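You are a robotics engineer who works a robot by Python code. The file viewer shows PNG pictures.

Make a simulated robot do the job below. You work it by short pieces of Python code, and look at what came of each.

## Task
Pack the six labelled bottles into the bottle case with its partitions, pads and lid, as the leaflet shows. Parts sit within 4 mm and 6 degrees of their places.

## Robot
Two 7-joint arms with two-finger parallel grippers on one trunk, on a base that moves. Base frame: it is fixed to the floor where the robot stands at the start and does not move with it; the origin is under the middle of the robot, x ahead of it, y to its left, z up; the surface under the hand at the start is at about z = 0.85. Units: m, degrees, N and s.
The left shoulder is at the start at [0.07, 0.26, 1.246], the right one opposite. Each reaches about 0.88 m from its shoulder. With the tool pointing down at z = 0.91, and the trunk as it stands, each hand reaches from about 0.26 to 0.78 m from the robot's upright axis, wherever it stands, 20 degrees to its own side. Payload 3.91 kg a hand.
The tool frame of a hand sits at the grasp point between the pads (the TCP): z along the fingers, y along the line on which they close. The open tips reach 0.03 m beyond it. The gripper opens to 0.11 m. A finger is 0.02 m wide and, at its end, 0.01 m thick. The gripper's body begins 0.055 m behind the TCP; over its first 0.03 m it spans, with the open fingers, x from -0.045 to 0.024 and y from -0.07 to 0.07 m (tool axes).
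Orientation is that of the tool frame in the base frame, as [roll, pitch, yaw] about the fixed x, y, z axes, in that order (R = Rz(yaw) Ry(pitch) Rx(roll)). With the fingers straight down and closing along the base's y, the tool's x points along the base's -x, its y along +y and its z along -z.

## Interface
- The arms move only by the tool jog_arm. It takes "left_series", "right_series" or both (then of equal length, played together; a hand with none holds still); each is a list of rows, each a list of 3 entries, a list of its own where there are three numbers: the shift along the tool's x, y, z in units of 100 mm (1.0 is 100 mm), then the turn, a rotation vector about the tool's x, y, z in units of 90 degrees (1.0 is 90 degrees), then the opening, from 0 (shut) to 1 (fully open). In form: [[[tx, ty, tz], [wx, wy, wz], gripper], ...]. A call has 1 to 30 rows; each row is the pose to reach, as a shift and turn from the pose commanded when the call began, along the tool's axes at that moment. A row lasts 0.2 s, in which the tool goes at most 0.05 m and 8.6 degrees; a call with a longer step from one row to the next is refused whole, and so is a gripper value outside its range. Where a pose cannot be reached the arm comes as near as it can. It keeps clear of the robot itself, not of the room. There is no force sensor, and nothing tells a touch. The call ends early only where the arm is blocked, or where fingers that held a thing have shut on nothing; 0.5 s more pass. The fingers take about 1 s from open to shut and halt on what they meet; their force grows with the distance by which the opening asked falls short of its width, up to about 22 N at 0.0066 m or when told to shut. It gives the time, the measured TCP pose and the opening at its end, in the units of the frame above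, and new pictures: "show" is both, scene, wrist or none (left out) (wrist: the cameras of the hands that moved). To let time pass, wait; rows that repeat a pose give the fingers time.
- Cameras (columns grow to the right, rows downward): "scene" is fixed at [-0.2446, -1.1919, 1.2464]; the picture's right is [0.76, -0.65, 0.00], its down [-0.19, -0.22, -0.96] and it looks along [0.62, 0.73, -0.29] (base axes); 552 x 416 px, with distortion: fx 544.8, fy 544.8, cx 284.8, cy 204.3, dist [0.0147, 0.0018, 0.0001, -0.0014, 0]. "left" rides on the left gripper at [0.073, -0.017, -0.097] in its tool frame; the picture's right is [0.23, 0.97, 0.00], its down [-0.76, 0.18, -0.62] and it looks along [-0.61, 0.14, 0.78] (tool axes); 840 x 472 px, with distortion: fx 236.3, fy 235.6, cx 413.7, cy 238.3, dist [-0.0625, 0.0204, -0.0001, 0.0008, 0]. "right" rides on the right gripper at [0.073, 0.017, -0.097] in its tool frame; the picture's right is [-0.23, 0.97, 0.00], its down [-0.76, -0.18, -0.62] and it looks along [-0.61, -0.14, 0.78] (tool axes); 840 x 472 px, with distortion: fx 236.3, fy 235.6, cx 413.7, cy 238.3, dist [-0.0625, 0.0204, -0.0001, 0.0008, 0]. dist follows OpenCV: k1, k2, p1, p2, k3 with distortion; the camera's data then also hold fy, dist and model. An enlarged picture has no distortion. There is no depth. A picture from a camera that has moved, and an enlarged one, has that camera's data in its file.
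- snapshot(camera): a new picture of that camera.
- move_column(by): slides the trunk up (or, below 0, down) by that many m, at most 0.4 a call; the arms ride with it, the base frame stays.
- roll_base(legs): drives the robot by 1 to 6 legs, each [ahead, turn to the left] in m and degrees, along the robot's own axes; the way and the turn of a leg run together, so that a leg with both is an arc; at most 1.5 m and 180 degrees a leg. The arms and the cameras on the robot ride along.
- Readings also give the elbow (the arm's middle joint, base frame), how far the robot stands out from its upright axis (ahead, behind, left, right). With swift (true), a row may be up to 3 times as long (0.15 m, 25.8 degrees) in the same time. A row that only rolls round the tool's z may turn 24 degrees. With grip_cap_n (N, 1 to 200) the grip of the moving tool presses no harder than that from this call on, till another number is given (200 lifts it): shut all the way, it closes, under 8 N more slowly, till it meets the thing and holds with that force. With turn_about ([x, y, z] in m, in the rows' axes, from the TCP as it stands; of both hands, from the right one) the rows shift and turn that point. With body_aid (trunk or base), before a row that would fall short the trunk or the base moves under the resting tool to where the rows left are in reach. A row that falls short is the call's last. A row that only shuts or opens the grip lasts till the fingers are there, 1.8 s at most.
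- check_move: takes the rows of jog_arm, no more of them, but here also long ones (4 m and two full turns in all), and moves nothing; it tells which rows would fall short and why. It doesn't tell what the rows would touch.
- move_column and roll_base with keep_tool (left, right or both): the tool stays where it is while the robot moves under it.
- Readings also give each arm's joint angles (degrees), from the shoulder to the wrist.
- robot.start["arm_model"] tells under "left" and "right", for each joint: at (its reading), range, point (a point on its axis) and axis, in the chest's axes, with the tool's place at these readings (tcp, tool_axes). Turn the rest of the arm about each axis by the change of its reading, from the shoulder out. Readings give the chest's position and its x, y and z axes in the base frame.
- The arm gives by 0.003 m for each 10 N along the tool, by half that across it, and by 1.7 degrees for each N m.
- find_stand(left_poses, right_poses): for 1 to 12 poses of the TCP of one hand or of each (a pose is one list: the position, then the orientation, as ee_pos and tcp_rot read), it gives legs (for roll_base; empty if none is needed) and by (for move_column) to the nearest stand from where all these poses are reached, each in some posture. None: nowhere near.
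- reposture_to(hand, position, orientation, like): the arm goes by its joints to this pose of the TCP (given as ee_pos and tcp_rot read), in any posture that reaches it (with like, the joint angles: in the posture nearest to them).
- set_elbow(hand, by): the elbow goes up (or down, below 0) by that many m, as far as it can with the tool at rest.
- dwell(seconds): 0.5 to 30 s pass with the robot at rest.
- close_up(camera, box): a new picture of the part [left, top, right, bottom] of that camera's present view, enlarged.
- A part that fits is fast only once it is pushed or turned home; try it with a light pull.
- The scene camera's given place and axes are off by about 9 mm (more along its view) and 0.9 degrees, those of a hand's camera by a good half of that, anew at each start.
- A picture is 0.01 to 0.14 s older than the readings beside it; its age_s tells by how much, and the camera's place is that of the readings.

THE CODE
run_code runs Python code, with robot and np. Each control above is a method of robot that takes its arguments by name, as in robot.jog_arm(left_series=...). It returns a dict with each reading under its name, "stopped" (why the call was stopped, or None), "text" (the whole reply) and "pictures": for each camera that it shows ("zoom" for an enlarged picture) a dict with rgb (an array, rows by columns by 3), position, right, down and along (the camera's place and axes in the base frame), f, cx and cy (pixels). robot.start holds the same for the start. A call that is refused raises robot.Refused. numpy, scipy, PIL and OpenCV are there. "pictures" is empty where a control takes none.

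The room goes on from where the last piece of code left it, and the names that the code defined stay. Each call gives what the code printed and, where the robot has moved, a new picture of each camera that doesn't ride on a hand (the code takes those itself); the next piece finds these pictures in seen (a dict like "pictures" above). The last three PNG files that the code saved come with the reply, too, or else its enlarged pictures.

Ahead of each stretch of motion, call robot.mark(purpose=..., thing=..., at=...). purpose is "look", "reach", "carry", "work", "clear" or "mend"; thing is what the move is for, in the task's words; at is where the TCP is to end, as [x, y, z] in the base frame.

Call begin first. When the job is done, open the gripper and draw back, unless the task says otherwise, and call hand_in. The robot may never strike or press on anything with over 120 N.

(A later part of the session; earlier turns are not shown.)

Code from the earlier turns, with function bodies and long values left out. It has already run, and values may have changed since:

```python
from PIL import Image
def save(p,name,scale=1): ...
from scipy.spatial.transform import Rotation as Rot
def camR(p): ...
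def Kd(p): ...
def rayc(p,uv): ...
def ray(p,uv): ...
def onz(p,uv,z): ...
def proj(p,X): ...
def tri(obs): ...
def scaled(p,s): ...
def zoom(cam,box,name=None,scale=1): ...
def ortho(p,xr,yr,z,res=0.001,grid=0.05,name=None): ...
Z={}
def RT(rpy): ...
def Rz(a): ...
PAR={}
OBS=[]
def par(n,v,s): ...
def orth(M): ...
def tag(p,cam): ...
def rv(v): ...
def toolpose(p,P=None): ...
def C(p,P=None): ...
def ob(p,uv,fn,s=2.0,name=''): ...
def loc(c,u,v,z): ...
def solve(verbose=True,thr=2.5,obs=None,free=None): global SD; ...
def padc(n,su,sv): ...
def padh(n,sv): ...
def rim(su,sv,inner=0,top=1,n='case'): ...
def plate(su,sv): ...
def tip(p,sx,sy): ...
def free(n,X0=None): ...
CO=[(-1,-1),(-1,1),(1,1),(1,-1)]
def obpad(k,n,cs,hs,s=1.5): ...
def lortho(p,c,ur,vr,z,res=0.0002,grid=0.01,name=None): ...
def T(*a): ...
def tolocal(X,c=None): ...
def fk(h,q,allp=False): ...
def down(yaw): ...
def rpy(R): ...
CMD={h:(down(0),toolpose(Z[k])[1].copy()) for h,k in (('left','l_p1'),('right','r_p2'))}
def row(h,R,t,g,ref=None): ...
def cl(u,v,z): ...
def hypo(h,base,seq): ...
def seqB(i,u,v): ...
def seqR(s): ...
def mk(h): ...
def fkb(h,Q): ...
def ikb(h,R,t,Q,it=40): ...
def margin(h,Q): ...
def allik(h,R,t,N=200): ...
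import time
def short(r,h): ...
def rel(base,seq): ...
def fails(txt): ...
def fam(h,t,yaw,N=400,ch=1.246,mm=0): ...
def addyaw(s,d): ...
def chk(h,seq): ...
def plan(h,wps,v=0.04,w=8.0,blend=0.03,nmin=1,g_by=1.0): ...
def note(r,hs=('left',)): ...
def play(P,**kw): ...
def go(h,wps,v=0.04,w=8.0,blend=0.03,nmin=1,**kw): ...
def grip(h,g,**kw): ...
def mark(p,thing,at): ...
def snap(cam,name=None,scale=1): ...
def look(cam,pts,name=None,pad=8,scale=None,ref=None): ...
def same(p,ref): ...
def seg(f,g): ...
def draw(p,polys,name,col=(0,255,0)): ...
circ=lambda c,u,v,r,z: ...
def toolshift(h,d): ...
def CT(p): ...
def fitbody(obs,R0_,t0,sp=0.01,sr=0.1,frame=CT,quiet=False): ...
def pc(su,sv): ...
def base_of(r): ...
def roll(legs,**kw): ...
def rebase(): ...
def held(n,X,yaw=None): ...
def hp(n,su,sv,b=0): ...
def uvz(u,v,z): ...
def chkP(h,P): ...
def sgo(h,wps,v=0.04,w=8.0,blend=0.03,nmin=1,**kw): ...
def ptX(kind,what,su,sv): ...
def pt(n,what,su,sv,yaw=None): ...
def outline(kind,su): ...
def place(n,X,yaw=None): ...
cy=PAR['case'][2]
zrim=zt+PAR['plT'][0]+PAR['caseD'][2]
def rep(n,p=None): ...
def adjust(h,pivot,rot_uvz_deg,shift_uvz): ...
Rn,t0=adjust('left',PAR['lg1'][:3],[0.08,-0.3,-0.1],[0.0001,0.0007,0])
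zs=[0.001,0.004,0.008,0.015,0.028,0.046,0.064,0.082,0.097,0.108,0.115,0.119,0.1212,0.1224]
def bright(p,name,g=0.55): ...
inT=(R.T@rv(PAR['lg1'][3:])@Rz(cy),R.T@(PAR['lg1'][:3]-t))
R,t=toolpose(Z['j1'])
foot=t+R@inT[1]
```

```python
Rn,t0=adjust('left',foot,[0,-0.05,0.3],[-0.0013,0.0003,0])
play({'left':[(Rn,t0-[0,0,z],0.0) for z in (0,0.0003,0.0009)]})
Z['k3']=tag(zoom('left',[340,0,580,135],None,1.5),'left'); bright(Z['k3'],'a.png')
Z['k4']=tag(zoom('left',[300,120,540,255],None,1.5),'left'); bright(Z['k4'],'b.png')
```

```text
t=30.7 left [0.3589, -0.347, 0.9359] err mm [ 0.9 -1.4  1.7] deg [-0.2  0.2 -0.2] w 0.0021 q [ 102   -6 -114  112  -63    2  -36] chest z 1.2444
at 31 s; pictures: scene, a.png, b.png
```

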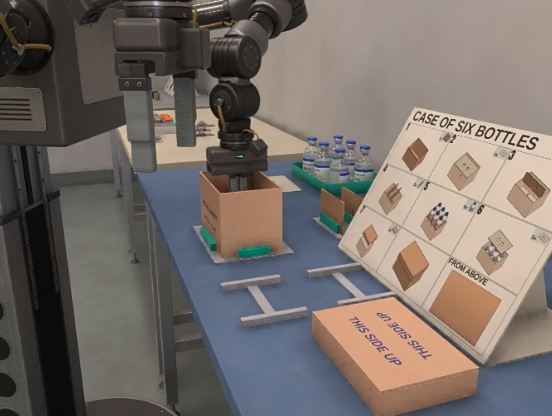

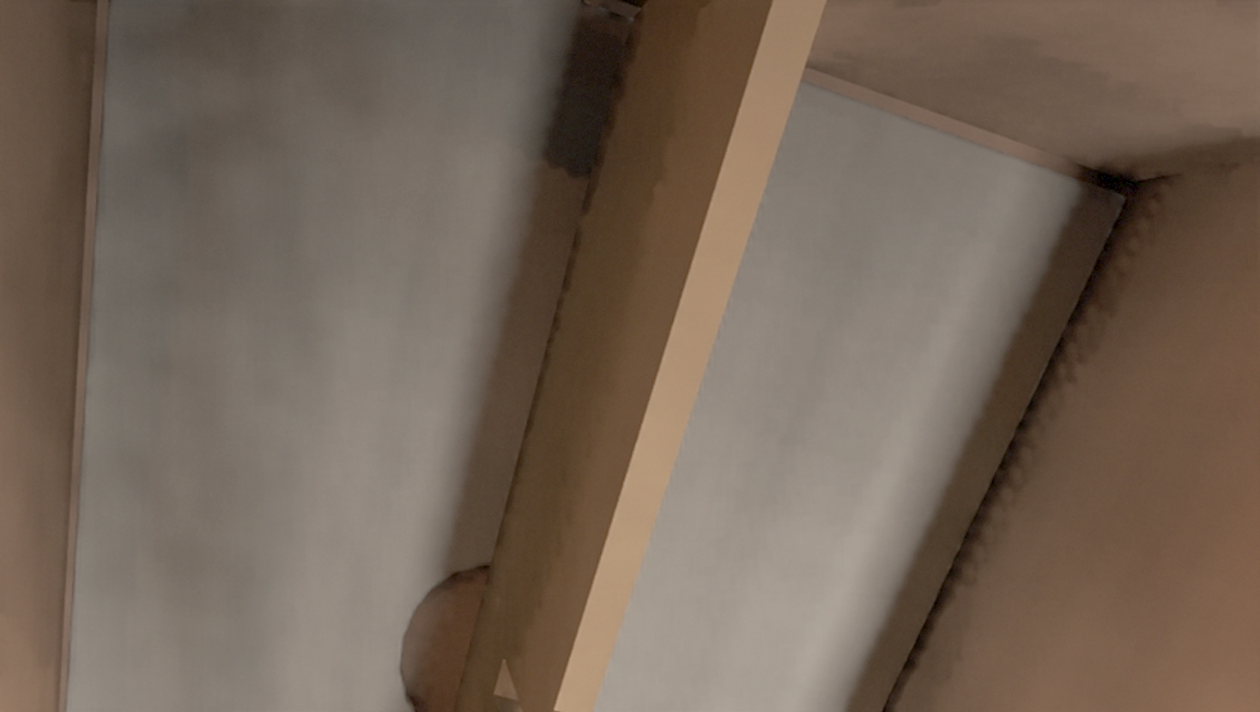

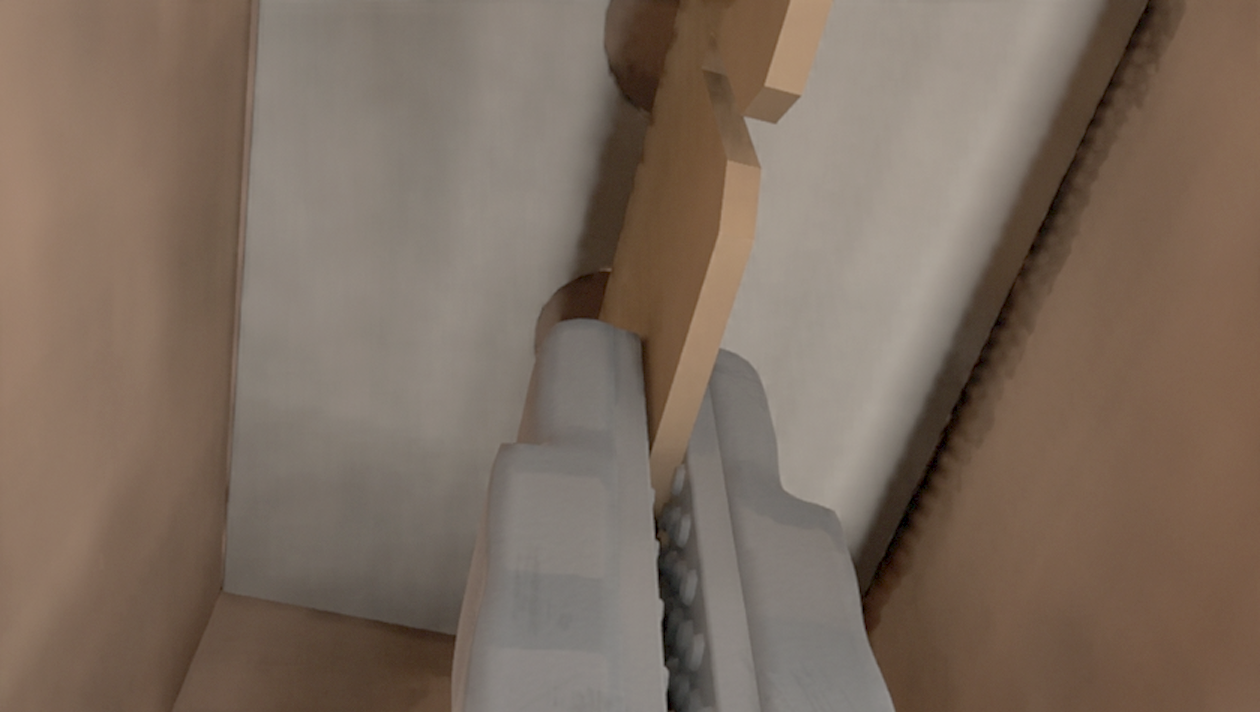

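```python
Rb=down(90).T
E=lambda a,b:[pc(*a),pc(*b)]
for k3,k4,U in (('j3','j4',[(1123,197),[(797,86)],[(109,4),(71,705)],(231,596),[(453,636)],[(1146,4),(864,606)]]),('k3','k4',[(1123,196),[(803,83)],[(108,4),(67,705)],(225,591),[(453,634)],[(1146,4),(863,598)]])):
    Rp,tp=fitbody([(k3,U[0],pc(-1,-1)),(k3,U[1],E((-1,-1),(1,-1))),(k3,U[2],E((1,1),(1,-1))),(k4,U[3],pc(1,1)),(k4,U[4],E((-1,1),(1,1))),(k4,U[5],E((-1,1),(-1,-1)))],Rb,np.array([.008,0,.076]),sr=0.01)
    print(' foot in pad frame',Rp.T@(inT[1]-tp)*1000,np.degrees(Rot.from_matrix(Rp.T@inT[0]).as_rotvec()))
print(np.degrees(Rot.from_matrix(Rz(cy).T@Z['k3']['Rt']@inT[0]).as_rotvec()))
```

```text
t mm [ 8.17  1.61 75.91] rot deg [-0.21  0.07 -0.12] sd [0.11 0.13 0.19] [0.37 0.2  0.08] res px [-0.2  0.3 -0.4 -0.2  0.3  0.3  0.3 -0.1 -0.1  0.2]
 foot in pad frame [ 1.4089 -0.0569  0.2611] [ 0.082  -0.007  -0.1677]
t mm [ 8.58  1.06 75.83] rot deg [-0.38  0.06  0.23] sd [0.11 0.13 0.18] [0.37 0.2  0.08] res px [ 0.9  0.2  0.  -0.3  0.2  0.3  0.6 -0.1  1.5  0.1]
 foot in pad frame [0.8502 0.3565 0.1817] [ 0.0714 -0.1728  0.187 ]
[-0.0772 -0.0664  0.106 ]
at 31 s; pictures: none, as the robot has not moved
```

```python
mark('clear','long partition',cl(0,0.008,1.03))
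grip('left',0.02/0.11)
go('left',[(CMD['left'][1]+[0,0,0.095],)],v=0.025)
Z['m1']=look('left',[cl(a*.06,b*.09,z) for a,b in CO for z in (zrim,)],None); bright(Z['m1'],'a.png',0.7)
```

```text
t=31.5 left [0.3596, -0.346, 0.934] err mm [ 1.6 -0.4 -0.2] deg [-0.2  0.2 -0.2] w 0.0203 q [ 102   -6 -114  112  -63    1  -36] chest z 1.2444 
t=33.1 left [0.3587, -0.3451, 1.0309] err mm [0.7 0.5 1.7] deg [-0.2  0.2 -0.2] w 0.0203 q [ 112   -3 -105  116  -66   13  -33] chest z 1.2444
at 33 s; pictures: scene, a.png
```

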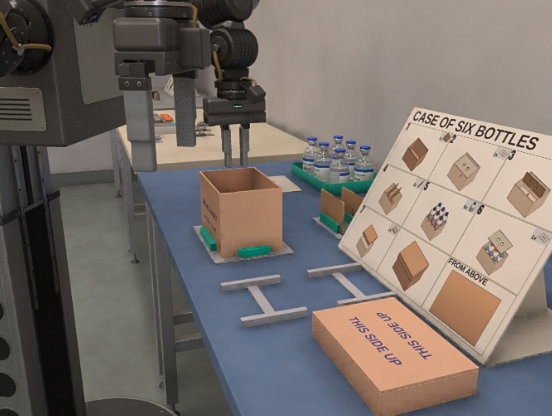

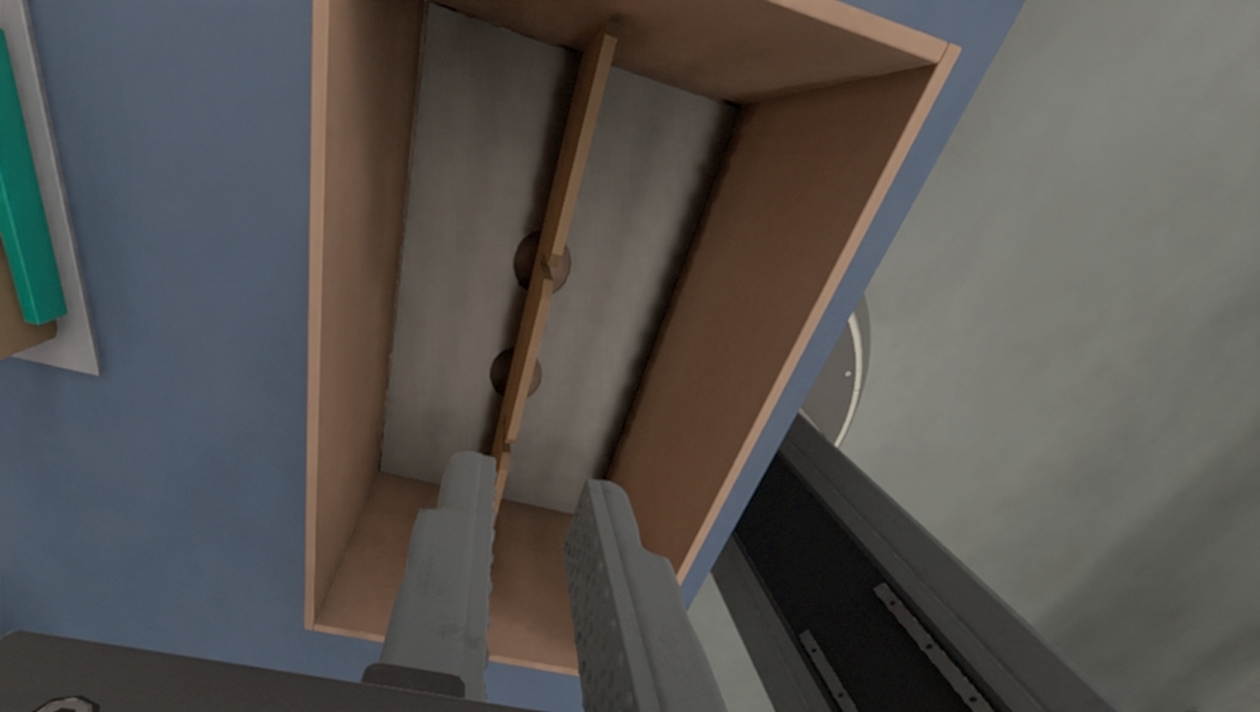

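```python
par('lg3',np.r_[cl(0,0,0.8598),0,0,0],[.005,.005,.0005,.002,.002,.03])
for w,su,sv,uv in [('so',1,-1,(550,253)),('so',-1,-1,(561,256)),('si',1,-1,(543,283)),('si',-1,-1,(553,285)),('si',1,1,(505,440)),('si',-1,1,(515,442)),('top',1,-1,(603,45)),('top',-1,-1,(615,48))]:
    ob('m1',uv,pt('lg3',w,su,sv),2 if w!='top' else 4,w)
for c,uv in {(-1,-1):(962,48),(-1,-1,1):(938,64),(1,1):(303,629),(1,1,1):(314,623)}.items(): ob('m1',uv,rim(*c),1.5,'rim')
ob('m1',[(313,2)],seg(rim(1,1),rim(1,-1))); ob('m1',[(838,1)],seg(rim(-1,-1),rim(1,-1)))
ob('m1',(542,262),held('pb',[0,-.022,0]),1.5); ob('m1',(515.5,373),held('pb',[0,.022,0]),1.5); ob('m1',(98,375),free('rk2'))
def local(free,verbose=None):
    st=[n for n in free if n.startswith('n_')]
    solve(verbose=verbose or [],free=free,obs=[o for o in OBS[-60:] if o[0]['stop'] in st or (o[0]['cam']=='scene' and o[0]['stop'].split('_')[-1]==st[0].split('_')[-1])])
local(['lg3',Z['m1']['stop']]); rep('lg3','m1')
def fetch_short(u,v):
    g=cl(u,0.0185,0.929)
    mark('reach','short partition',g)
    sgo('left',[(cl(u,0.0185,1.02),cy+90,0.02/0.11),(g,None,0.015/0.11)],v=0.03,blend=0.035)
    grip('left',0.0,grip_cap_n=15)
    p=snap('left'); print(tolocal(p['tt']))
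    mark('carry','short partition',cl(0.0185,v,0.935))
    sgo('left',[(g+[0,0,0.09],),(g+[0,0,0.145],cy+85),(cl(0.0185,v,1.07),cy),(cl(0.0185,v,1.056),)],v=0.035,blend=0.03)
fetch_short(0.2,0.0287)
Z['n1']=look('left',[cl(a*.06,b*.09,z) for a,b in CO for z in (zrim,zrim+0.03)],None); bright(Z['n1'],'a.png',0.7)
Z['n2']=tag(zoom('scene',[190,120,300,205],'b.png',2),'scene')
```

```text
rms 2.0191997020623673
  off m1:si [543. 283.] [-2.2104 14.0379]
  off m1:si [553. 285.] [-2.6321 14.6601]
  off m1:top [603.  45.] [  2.0053 -11.6884]
  off m1:top [615.  48.] [  1.8415 -10.5572]
lg3 uvz [0.0013 0.001  0.8596] rot about u,v,z [ 0.0255  0.0008 -0.2245]
tool [-0.0013  0.0107  1.0296] cmd [-0.0013  0.0092  1.0292] tool rot vs cmd [-0.1903  0.0233 -0.211 ] yaw -110.92598614961226 in tool [ 0.0094 -0.0016  0.17  ]
t=36.2 left [0.5501, -0.4082, 0.9288] err mm [ 0.9  1.2 -0.2] deg [ 0.1  0.3 -0.4] w 0.014 q [ 101    7 -123   85  -59   14  -73] chest z 1.2447 
t=38.1 left [0.5497, -0.4086, 0.9284] err mm [ 0.5  0.8 -0.6] deg [ 0.2  0.2 -0.4] w 0.0025 q [ 101    6 -123   85  -59   14  -73] chest z 1.2447 
[0.2002 0.0183 0.9288]
t=42.1 left [0.3845, -0.335, 1.0559] err mm [ 1.  -0.4 -0.1] deg [-0.1  0.3 -0.1] w 0.0025 q [ 122    0 -112  119  -55   18 -124] chest z 1.2447
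at 42 s; pictures: scene, a.png, b.png
```

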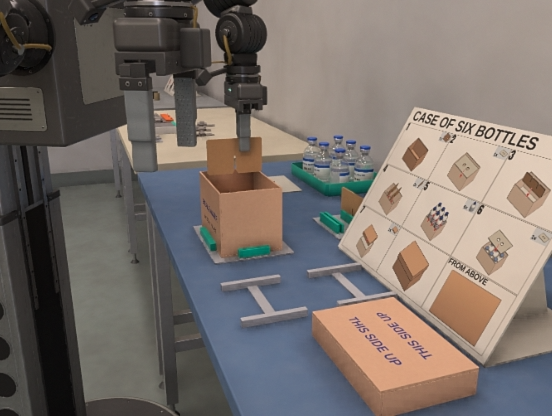

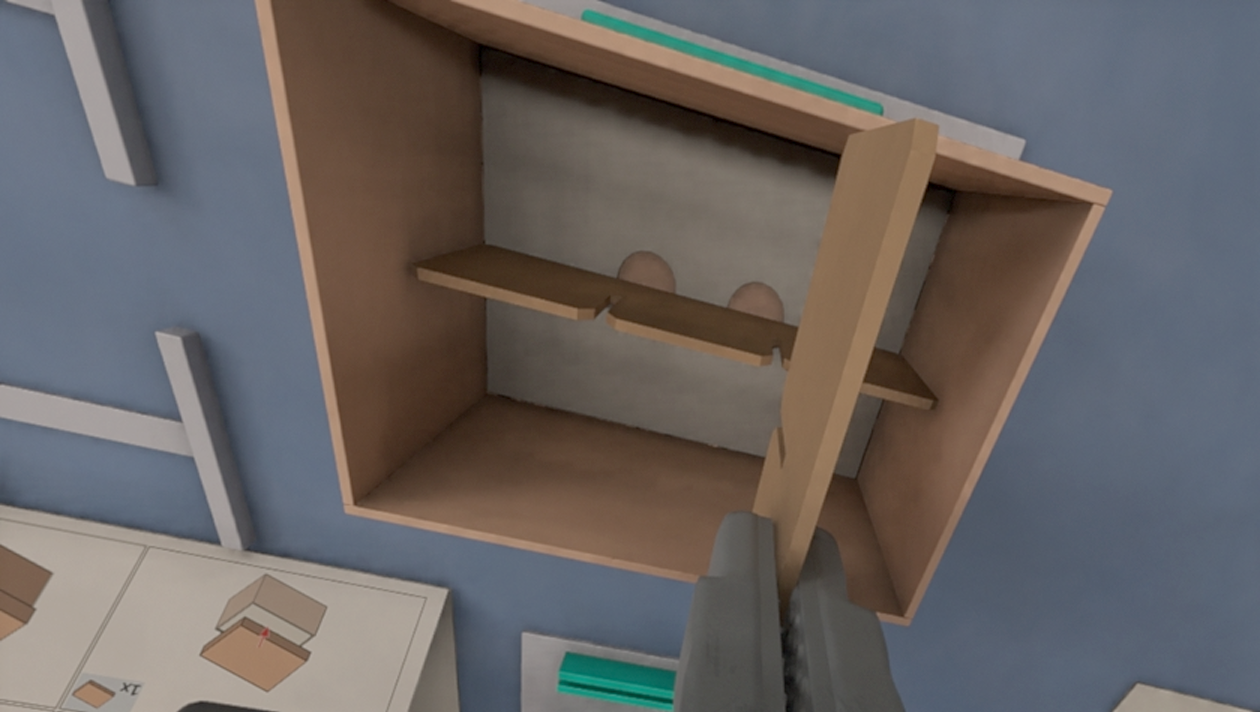

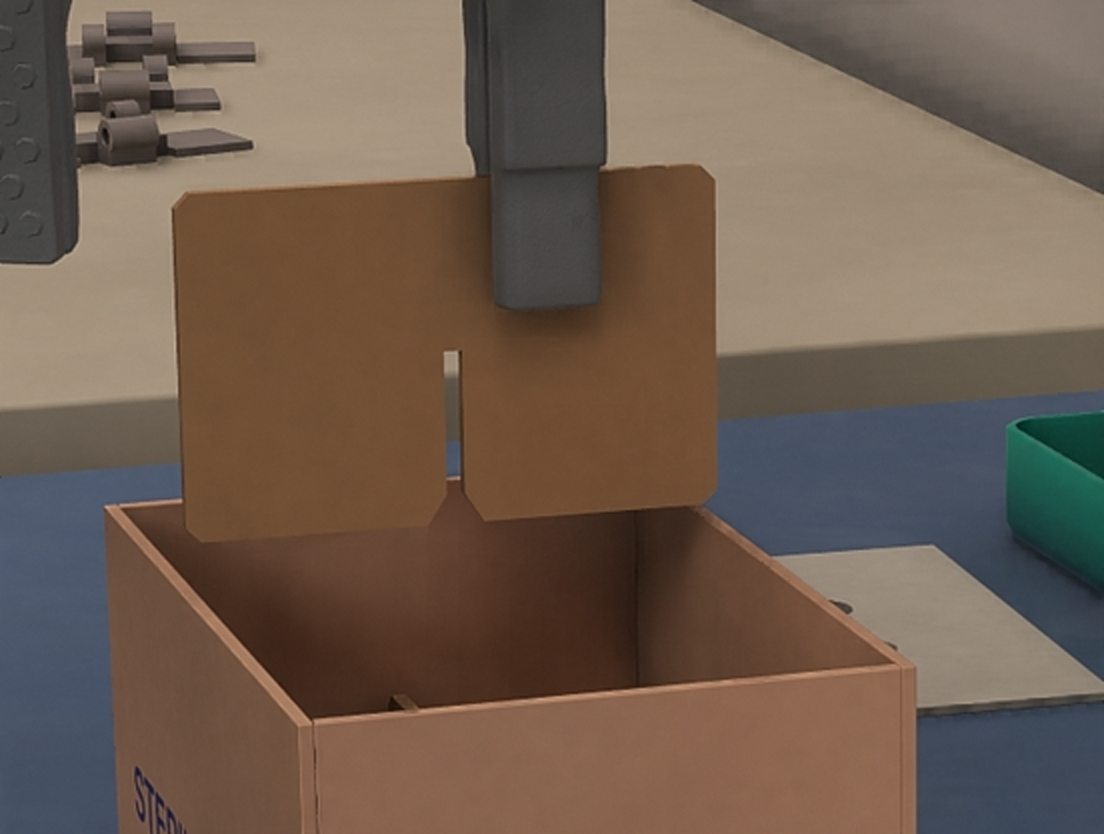

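```python
OBS[:]=[o for o in OBS if not (o[4] in ('m1:top',) or (o[4]=='m1:si' and o[1][1]<300) or o[4].endswith('soc') or o[4].endswith('sic'))]
ys=cy-90
par('sa',np.r_[cl(0,0.0287,0.981),0,0,0],[.005,.005,.003,.02,.02,.03])
for w,su,sv,uv in [('top',1,-1,(188,195)),('topc',1,-1,(175,211)),('botc',1,-1,(187,528)),('bot',1,-1,(201,543)),('sm',1,-1,(429,526)),('sm',1,1,(486,521)),('bot',1,1,(704,505)),('botc',1,1,(717,490)),('topc',1,1,(715,181)),('top',1,1,(701,167))]:
    ob('n2',uv,pt('sa',w,su,sv,ys),1.5,w)
for w,su,sv,uv in [('top',1,-1,(912,148)),('top',-1,-1,(936,154)),('topc',1,-1,(916,119)),('topc',-1,-1,(939,125)),('botc',1,-1,(849,135))]:
    ob('n1',uv,pt('sa',w,su,sv,ys),1.5,w)
ob('n1',[(779,575)],seg(pt('sa','top',1,-1,ys),pt('sa','top',1,1,ys))); ob('n1',[(815,527)],seg(pt('sa','top',-1,-1,ys),pt('sa','top',-1,1,ys))); ob('n1',[(753,508),(799,324)],seg(pt('sa','bot',1,-1,ys),pt('sa','bot',1,1,ys)))
for c,uv in {(-1,1):(1113,192),(-1,1,1):(1093,204),(1,1):(909,626),(1,1,1):(903,616),(1,-1):(345,513),(1,-1,1):(354,504)}.items(): ob('n1',uv,rim(*c),1.5,'rim')
ob('n1',[(256,2)],seg(rim(-1,-1),rim(1,-1)))
for w,su,sv,uv in [('so',1,-1,(577,319)),('si',1,-1,(617,330)),('si',1,1,(757,364)),('top',1,-1,(419,279)),('top',1,1,(925,408))]:
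    ob('n1',uv,pt('lg3',w,su,sv),2,w)
ob('n2',(392,695),pt('lg3','top',-1,1),2,'lgtop'); ob('n2',(405,694),pt('lg3','top',1,1),2,'lgtop')
t0=time.time(); solve(verbose=['case','caseD','ptD']); print(time.time()-t0)
rep('lg3'); rep('sa','n1')
```

```text
rms 0.6026995418872698
case [  0.3556  -0.3547 -21.1197] +- [0.0002 0.0002 0.0592]
caseD [0.1755 0.1175 0.1226 0.0029] +- [0.0002 0.0002 0.0003 0.0001]
ptD [0.003  0.0699 0.1678 0.1107 0.0029 0.0288 0.0035 0.0041] +- [0.0001 0.0002 0.0005 0.0002 0.0001 0.0001 0.001  0.0005]
10.975277185440063
lg3 uvz [0.0012 0.0009 0.8603] rot about u,v,z [0.039  0.0013 0.0654]
sa uvz [0.0008 0.0292 0.9809] rot about u,v,z [-0.3677  0.4905 -0.148 ]
tool [0.0196 0.0295 1.0561] cmd [0.0188 0.0288 1.056 ] tool rot vs cmd [-0.2193  0.1321 -0.123 ] yaw 158.78654942889656 in tool [ 0.0187 -0.      0.0753]
at 42 s; pictures: none, as the robot has not moved
```

```python
cy=PAR['case'][2]; zt=PAR['zt'][0]; zrim=zt+PAR['plT'][0]+PAR['caseD'][2]; zpad=PAR['pb'][2]; print(zpad)
R,t=toolpose(Z['n1']); inT=(R.T@rv(PAR['sa'][3:])@Rz(cy),R.T@(PAR['sa'][:3]-t))
Rn,t0=adjust('left',PAR['sa'][:3],[0.3,-0.45,0.15],[-0.0006,0.0002,0])
zs=[0.001,0.004,0.008,0.015,0.026,0.038,0.047,0.052,0.0545]
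play({'left':[(Rn,t0-[0,0,z],0.0) for z in zs]})
Z['o1']=look('left',[cl(a*.06,b*.09,z) for a,b in CO for z in (zrim-0.02,)],None); bright(Z['o1'],'a.png',0.7)
Z['o2']=tag(zoom('scene',[190,120,300,205],'b.png',2),'scene')
Z['o3']=look('left',[cl(a*.025,0.029+b*.03,0.93) for a,b in CO],None); bright(Z['o3'],'c.png',0.7)
```

```text
0.8594692421238728
t=44.1 left [0.3815, -0.3322, 1.0018] err mm [-0.9  2.1  0.2] deg [-0.2  0.1 -0.4] w 0.0025 q [ 115   -2 -116  118  -55   10 -124] chest z 1.2446
at 44 s; pictures: scene, a.png, b.png, c.png
```

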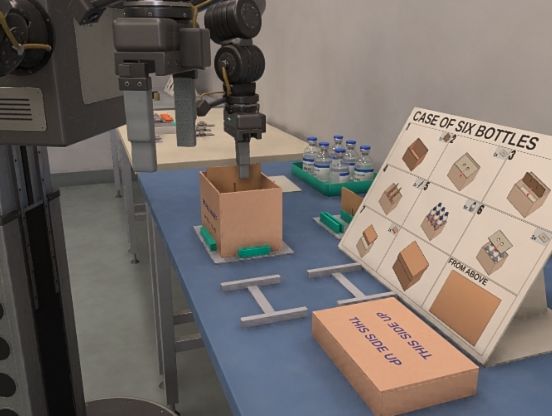

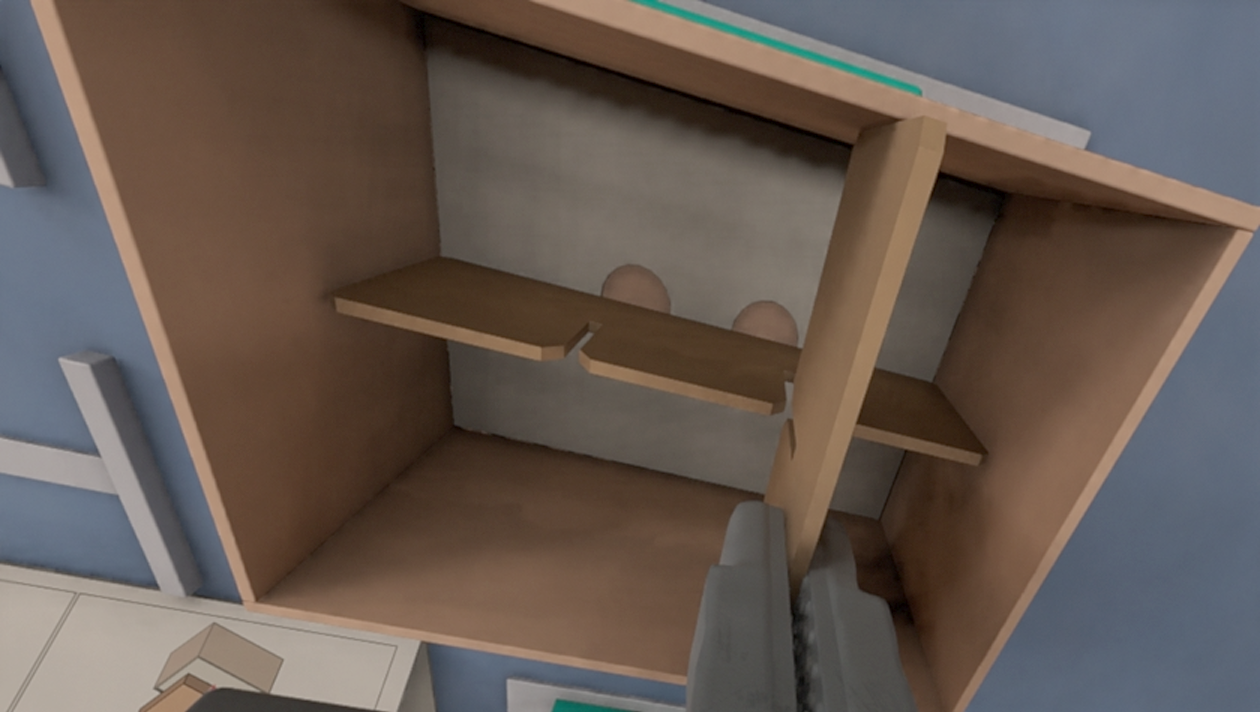

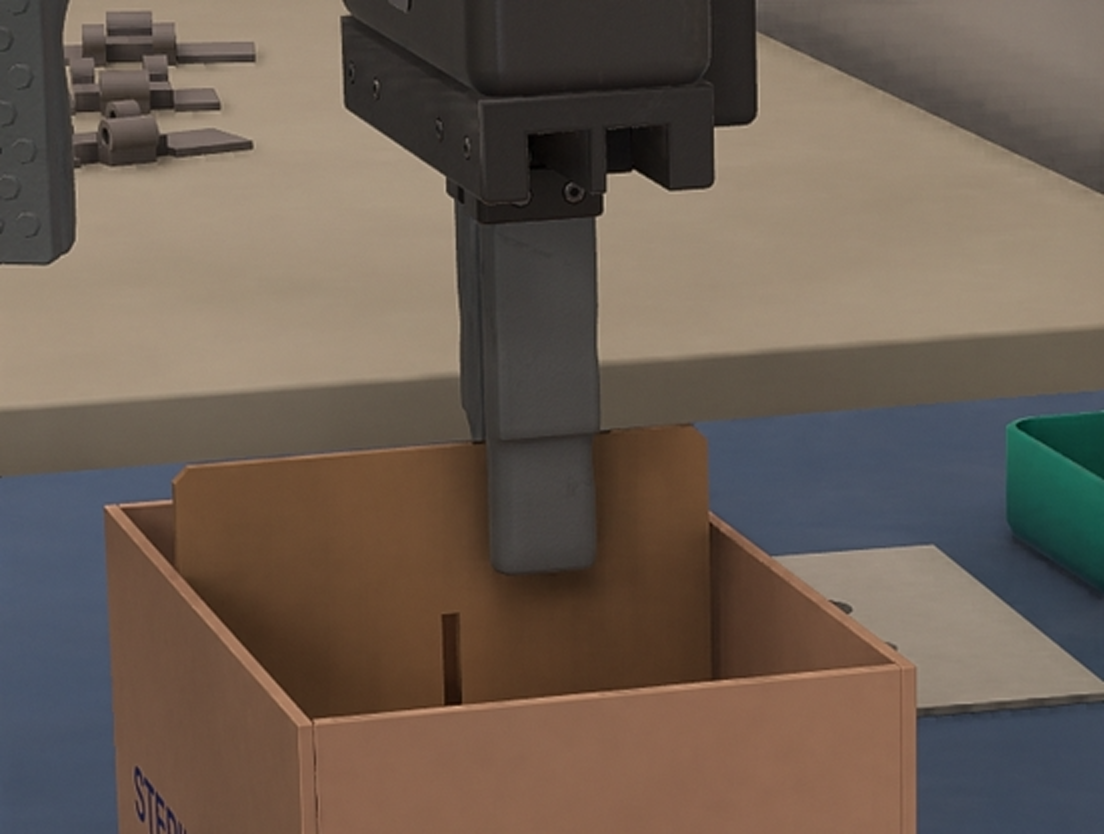

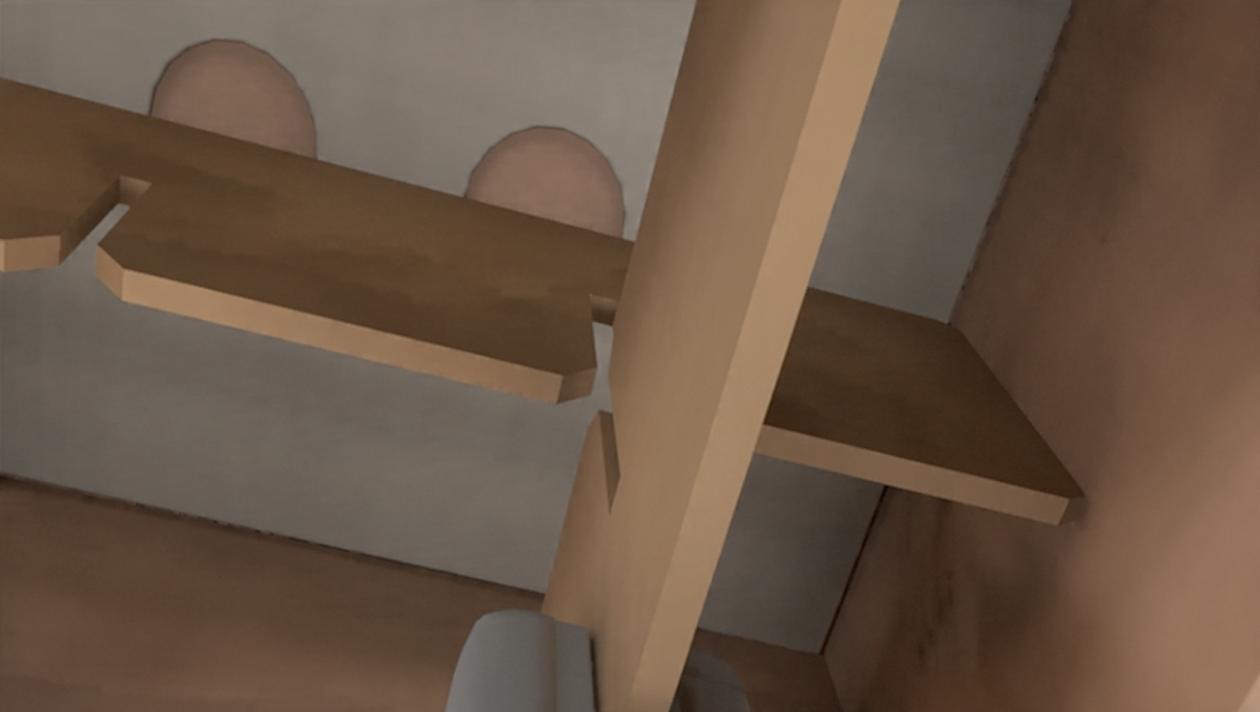

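```python
par('sb',np.r_[cl(0,0.0287,0.926),0,0,0],[.005,.005,.003,.02,.02,.03])
for w,su,sv,uv in [('top',1,-1,(190,468)),('topc',1,-1,(176,484)),('topc',1,1,(708,440)),('top',1,1,(694,427))]:
    ob('o2',uv,pt('sb',w,su,sv,ys),1.5,w)
for w,su,sv,uv in [('top',1,-1,(918,146)),('top',-1,-1,(943,151)),('topc',1,-1,(922,116)),('topc',-1,-1,(946,122)),('botc',1,-1,(860,131))]:
    ob('o1',uv,pt('sb',w,su,sv,ys),1.5,w)
ob('o3',[(839,2),(630,708)],seg(pt('sb','top',1,-1,ys),pt('sb','top',1,1,ys))); ob('o3',[(899,2),(697,627)],seg(pt('sb','top',-1,-1,ys),pt('sb','top',-1,1,ys))); ob('o3',[(696,2),(543,603)],seg(pt('sb','bot',1,-1,ys),pt('sb','bot',1,1,ys)))
for c,uv in {(-1,1,1):(1237,229),(1,-1):(245,610),(1,-1,1):(255,602)}.items(): ob('o1',uv,rim(*c),1.5,'rim')
ob('o1',[(33,2)],seg(rim(-1,-1),rim(1,-1)))
for w,su,sv,uv in [('si',1,-1,(123,301)),('si',-1,-1,(126,269)),('si',1,1,(555,404)),('si',-1,1,(562,375)),('top',1,1,(1060,525)),('top',-1,1,(1070,498))]:
    ob('o3',uv,pt('lg3',w,su,sv),2,w)
ob('o3',[(2,79),(632,241),(810,287)],seg(pt('lg3','bot',-1,-1),pt('lg3','bot',-1,1)))
solve(verbose=[],free=['lg3','sb',Z['o1']['stop']])
rep('lg3'); rep('sb','o1')
```

```text
rms 0.6012577658134031
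lg3 uvz [0.001  0.001  0.8603] rot about u,v,z [ 0.0664  0.0259 -0.0072]
sb uvz [-0.0007  0.0298  0.9267] rot about u,v,z [-0.0236 -0.0229  0.1394]
tool [0.0174 0.0296 1.0016] cmd [0.0176 0.0286 1.0016] tool rot vs cmd [-0.2594 -0.019  -0.3029] yaw 158.7577420532763 in tool [0.0187 0.0001 0.0747]
at 44 s; pictures: none, as the robot has not moved
```

```python
Rn,t0=adjust('left',PAR['sb'][:3],[0,0,-0.1],[0.0011,0,0])
mark('work','short partition',t0-[0,0,0.0677])
zs=[0.0005,0.003,0.007,0.013,0.022,0.033,0.044,0.054,0.061,0.065,0.0677]
play({'left':[(Rn,t0-[0,0,z],0.0) for z in zs]})
Z['p1']=tag(zoom('left',[130,0,640,300],None,1.5),'left'); bright(Z['p1'],'a.png',0.7)
Z['p3']=look('left',[cl(a*.02,0.029+b*.03,0.93) for a,b in CO],None); bright(Z['p3'],'c.png',0.7)
```

```text
t=46.5 left [0.3832, -0.3345, 0.9349] err mm [-0.2  0.2  1. ] deg [-0.1  0.2 -0.3] w 0.0025 q [ 107   -5 -122  115  -53    2 -126] chest z 1.2462
at 47 s; pictures: scene, a.png, c.png
```

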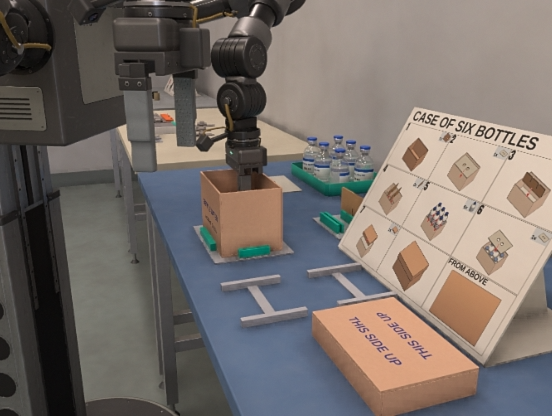

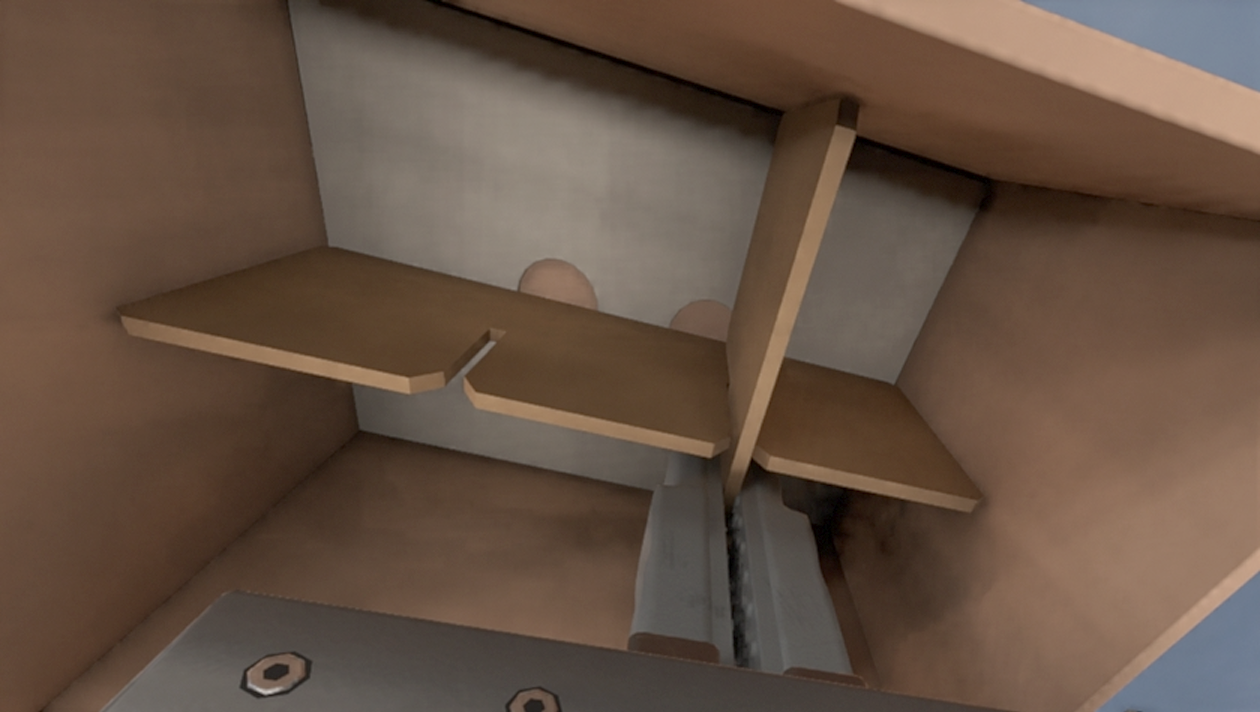

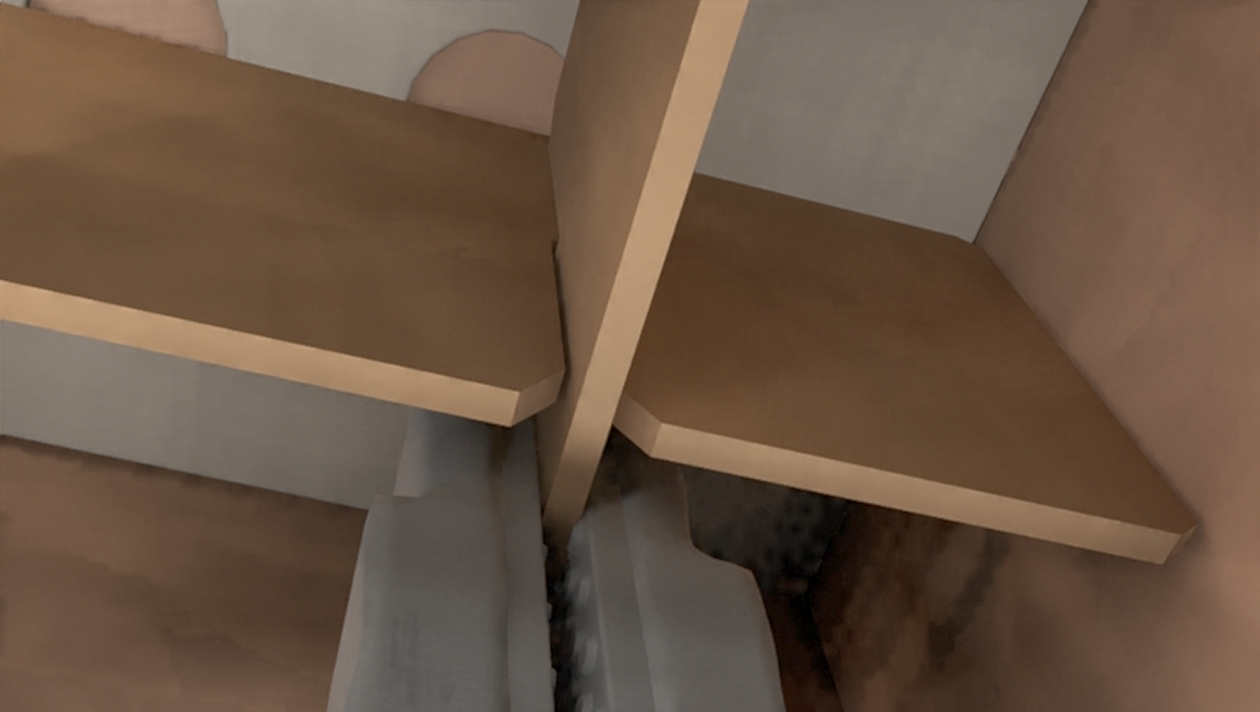

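```python
CS1=(CMD['left'][0].copy(),CMD['left'][1].copy())
mark('clear','short partition',cl(0.0185,0.029,1.03))
grip('left',0.02/0.11)
go('left',[(CMD['left'][1]+[0,0,0.09],)],v=0.03)
def fetch_short(u,v):
    g=cl(u,0.0185,0.929)
    mark('reach','short partition',g)
    sgo('left',[(cl(u-0.03,0.0185,1.025),cy+90,0.02/0.11),(cl(u,0.0185,0.99),),(g,None,0.015/0.11)],v=0.03,blend=0.03)
    grip('left',0.0,grip_cap_n=15)
    p=snap('left'); print(tolocal(p['tt']))
    mark('carry','short partition',cl(0.0185,v,0.935))
    sgo('left',[(g+[0,0,0.09],),(g+uvz(-0.03,0,0.145),cy+85),(cl(0.0183,v,1.07),CS1[0]),(cl(0.0183,v,1.056),)],v=0.035,blend=0.03)
fetch_short(0.25,-0.0287)
Z['q1']=look('left',[cl(a*.06,b*.09,z) for a,b in CO for z in (zrim,zrim+0.03)],None); bright(Z['q1'],'a.png',0.7)
Z['q2']=tag(zoom('scene',[190,120,300,205],'b.png',2),'scene')
```

```text
t=47.3 left [0.3845, -0.3337, 0.9345] err mm [1.1 1.  0.6] deg [ 0.2 -0.  -0.2] w 0.0194 q [ 107   -5 -122  115  -53    3 -127] chest z 1.2461 
t=48.8 left [0.384, -0.3335, 1.024] err mm [0.6 1.2 0.1] deg [ 0.2 -0.  -0.2] w 0.0194 q [ 119   -2 -115  119  -55   14 -124] chest z 1.246 
t=52.5 left [0.5955, -0.4278, 0.9271] err mm [-0.  -0.3 -1.9] deg [ 0.4  0.1 -0.3] w 0.0153 q [ 100    6 -126   74  -59   19  -82] chest z 1.2461 
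t=53.5 left [0.597, -0.4283, 0.9287] err mm [ 1.5 -0.8 -0.3] deg [ 0.   0.3 -0.3] w 0.0027 q [ 100    6 -125   74  -59   19  -82] chest z 1.2461 
[0.2509 0.0188 0.9283]
t=57.6 left [0.362, -0.3869, 1.0556] err mm [-0.4  1.1 -0.4] deg [-0.  -0.  -0.5] w 0.0025 q [ 122   -7 -114  107  -54   23 -128] chest z 1.2456
at 58 s; pictures: scene, a.png, b.png
```

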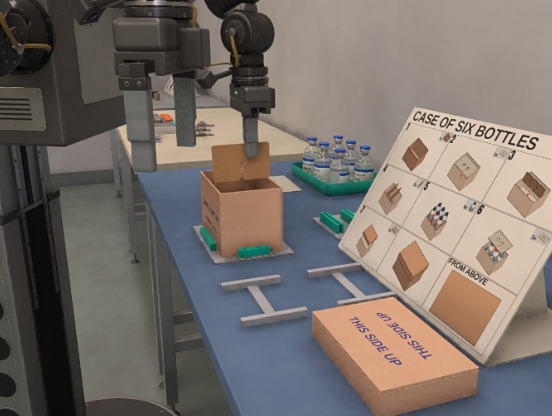

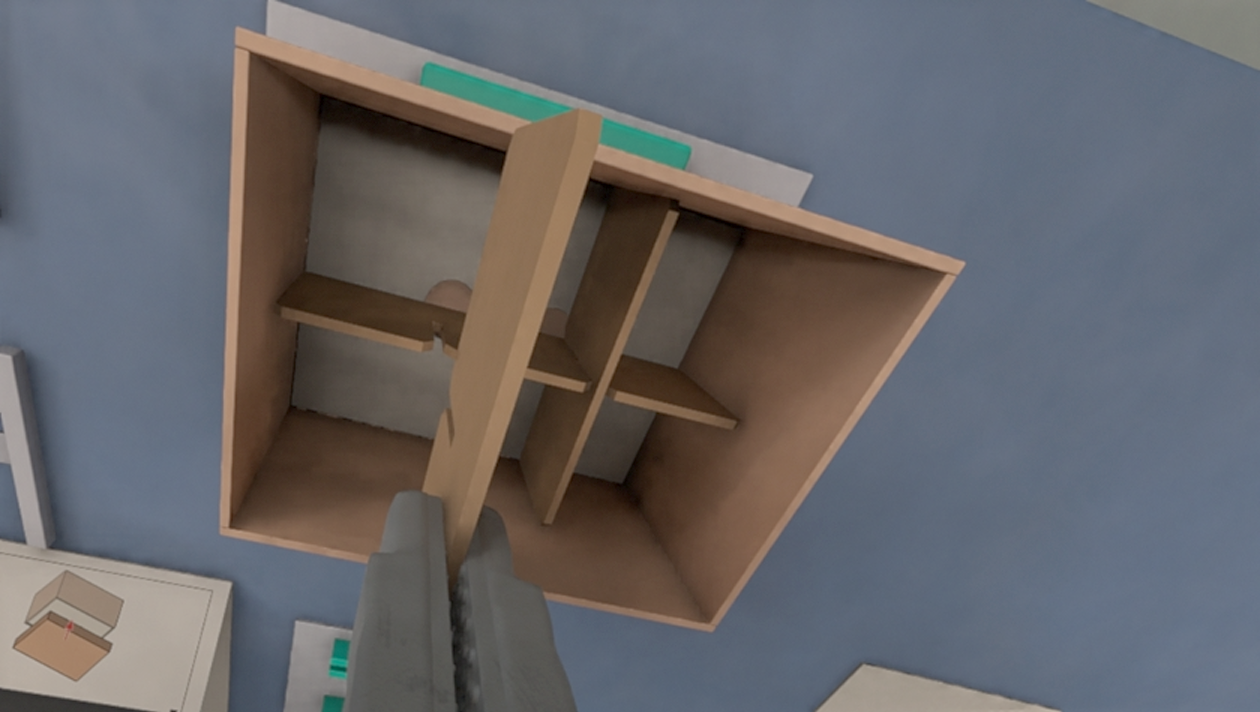

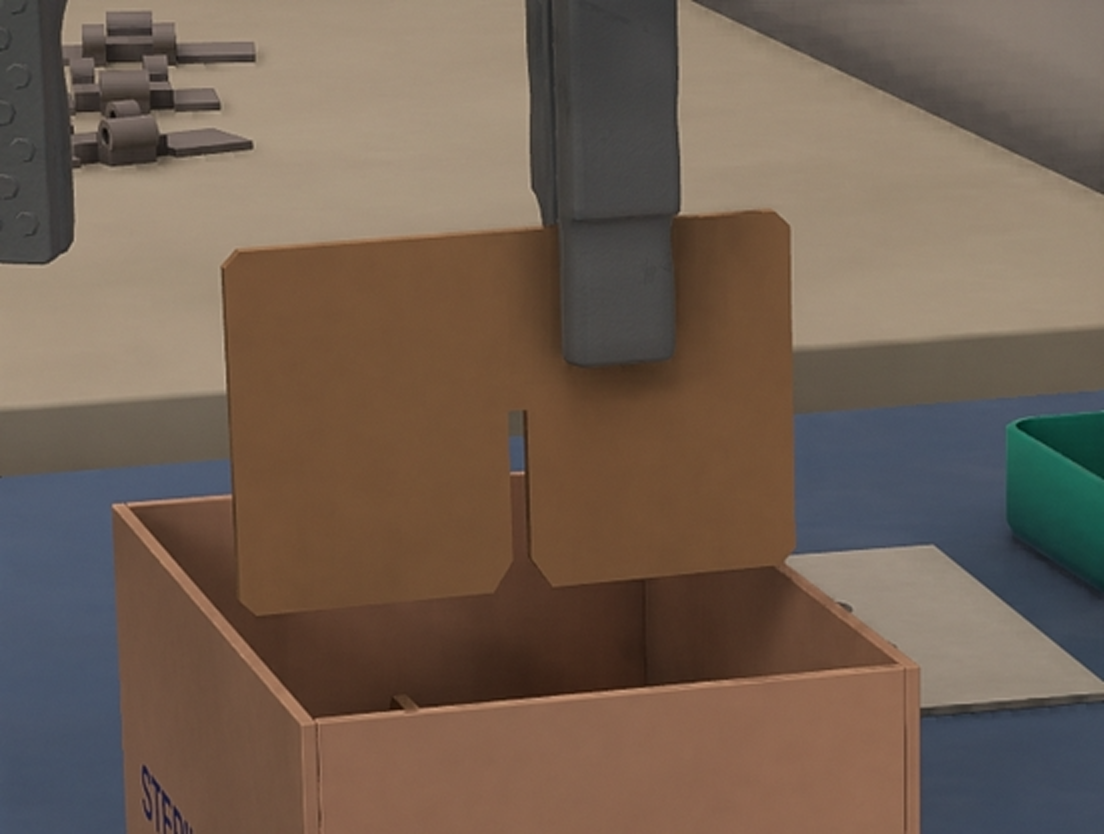

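```python
def newcase(n):
    par(n,PAR[CASE[0]],[.002,.002,1.0]); CASE[0]=n
CASE=['case']; newcase('case2')
def tolocal(X,c=None):
    c=PAR[CASE[0]] if c is None else c
    return (np.array(X,float)-[c[0],c[1],0])@Rz(c[2])
def cl(u,v,z): return loc(PAR[CASE[0]],u,v,z)
def obrim(k,d,s=1.5):
    for c,uv in d.items(): ob(k,uv,rim(c[0],c[1],c[2] if len(c)>2 else 0,1,CASE[0]),s,'rim')
n0=len(OBS); ys=cy-90
obrim('q1',{(-1,-1):(236,28),(-1,1):(966,263),(1,1):(712,632),(1,-1):(220,535),(-1,-1,1):(250,53),(-1,1,1):(947,273),(1,1,1):(708,623),(1,-1,1):(230,528)})
obrim('q2',{(-1,1):(112,505),(-1,-1):(302,727),(1,-1):(920,668),(-1,1,1):(128,507),(-1,-1,1):(315,719),(1,-1,1):(899,664)})
par('sc',np.r_[cl(0,-0.0287,0.981),0,0,0],[.005,.005,.003,.02,.02,.03])
for w,su,sv,uv in [('top',1,-1,(240,253)),('topc',1,-1,(225,270)),('botc',1,-1,(241,601)),('bot',1,-1,(256,616)),('sm',1,-1,(494,591)),('sm',1,1,(553,586)),('bot',1,1,(781,565)),('botc',1,1,(795,549)),('topc',1,1,(790,228)),('top',1,1,(775,213))]:
    ob('q2',uv,pt('sc',w,su,sv,ys),1.5,w)
for w,su,sv,uv in [('top',1,-1,(575,138)),('top',-1,-1,(599,144)),('topc',1,-1,(579,109)),('topc',-1,-1,(603,115)),('botc',1,-1,(515,129))]:
    ob('q1',uv,pt('sc',w,su,sv,ys),1.5,w)
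ob('q1',[(448,552)],seg(pt('sc','top',1,-1,ys),pt('sc','top',1,1,ys))); ob('q1',[(483,506)],seg(pt('sc','top',-1,-1,ys),pt('sc','top',-1,1,ys))); ob('q1',[(422,488),(467,312)],seg(pt('sc','bot',1,-1,ys),pt('sc','bot',1,1,ys)))
par('lg4',np.r_[cl(0,0,0.860),0,0,0],[.005,.005,.0003,.002,.002,.03])
for w,su,sv,uv in [('so',1,-1,(420,351)),('si',1,1,(581,392)),('so',1,1,(614,401)),('top',1,-1,(280,317)),('top',1,1,(731,429))]:
    ob('q1',uv,pt('lg4',w,su,sv),2,w)
ob('q1',(813,175),plate(-1,1)); ob('q1',(295,621),free('rk1')); ob('q1',(864,666),padc('p2',-1,-1))
solve(verbose=['case2'],free=['case2','sc','lg4',Z['q1']['stop']],obs=OBS[n0:])
print('case yaw change',PAR['case2'][2]-cy); rep('lg4'); rep('sc','q1'); print('slot',tolocal(place('lg4',np.array([0,-0.0288,0]))))
```

```text
rms 0.5720247898522801
case2 [  0.3563  -0.3547 -21.4906] +- [0.0002 0.0003 0.0677]
case yaw change -0.3709167617658089
lg4 uvz [ 0.0004 -0.0002  0.86  ] rot about u,v,z [ 0.0009  0.0005 -0.1721]
sc uvz [-0.0015 -0.0271  0.981 ] rot about u,v,z [ 0.2336 -0.4551 -0.209 ]
tool [ 0.0166 -0.0275  1.0561] cmd [ 0.0179 -0.0288  1.056 ] tool rot vs cmd [ 0.0228 -0.1008 -0.3762] yaw 158.58213585017953 in tool [ 0.0188 -0.      0.0749]
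slot [ 0.0005 -0.029   0.86  ]
at 58 s; pictures: none, as the robot has not moved
```

```python
Rn,t0=adjust('left',PAR['sc'][:3],[-0.15,0.42,-0.12],[0.0015,-0.0017,0])
cy=PAR[CASE[0]][2]
zs=[0.0005,0.003,0.008,0.015,0.026,0.038,0.047,0.052,0.0545]
play({'left':[(Rn,t0-[0,0,z],0.0) for z in zs]})
Z['r1']=look('left',[cl(a*.06,b*.09,z) for a,b in CO for z in (zrim,)],None); bright(Z['r1'],'a.png',0.7)
Z['r2']=tag(zoom('scene',[190,120,300,205],'b.png',2),'scene')
Z['r3']=look('left',[cl(a*.025,-0.029+b*.03,0.93) for a,b in CO],None); bright(Z['r3'],'c.png',0.7)
```

```text
t=59.6 left [0.3632, -0.3901, 1.0021] err mm [-0.5  0.1  0.7] deg [-0.   0.4 -0.3] w 0.0025 q [ 116   -9 -118  105  -52   17 -129] chest z 1.2456
at 60 s; pictures: scene, a.png, b.png, c.png
```

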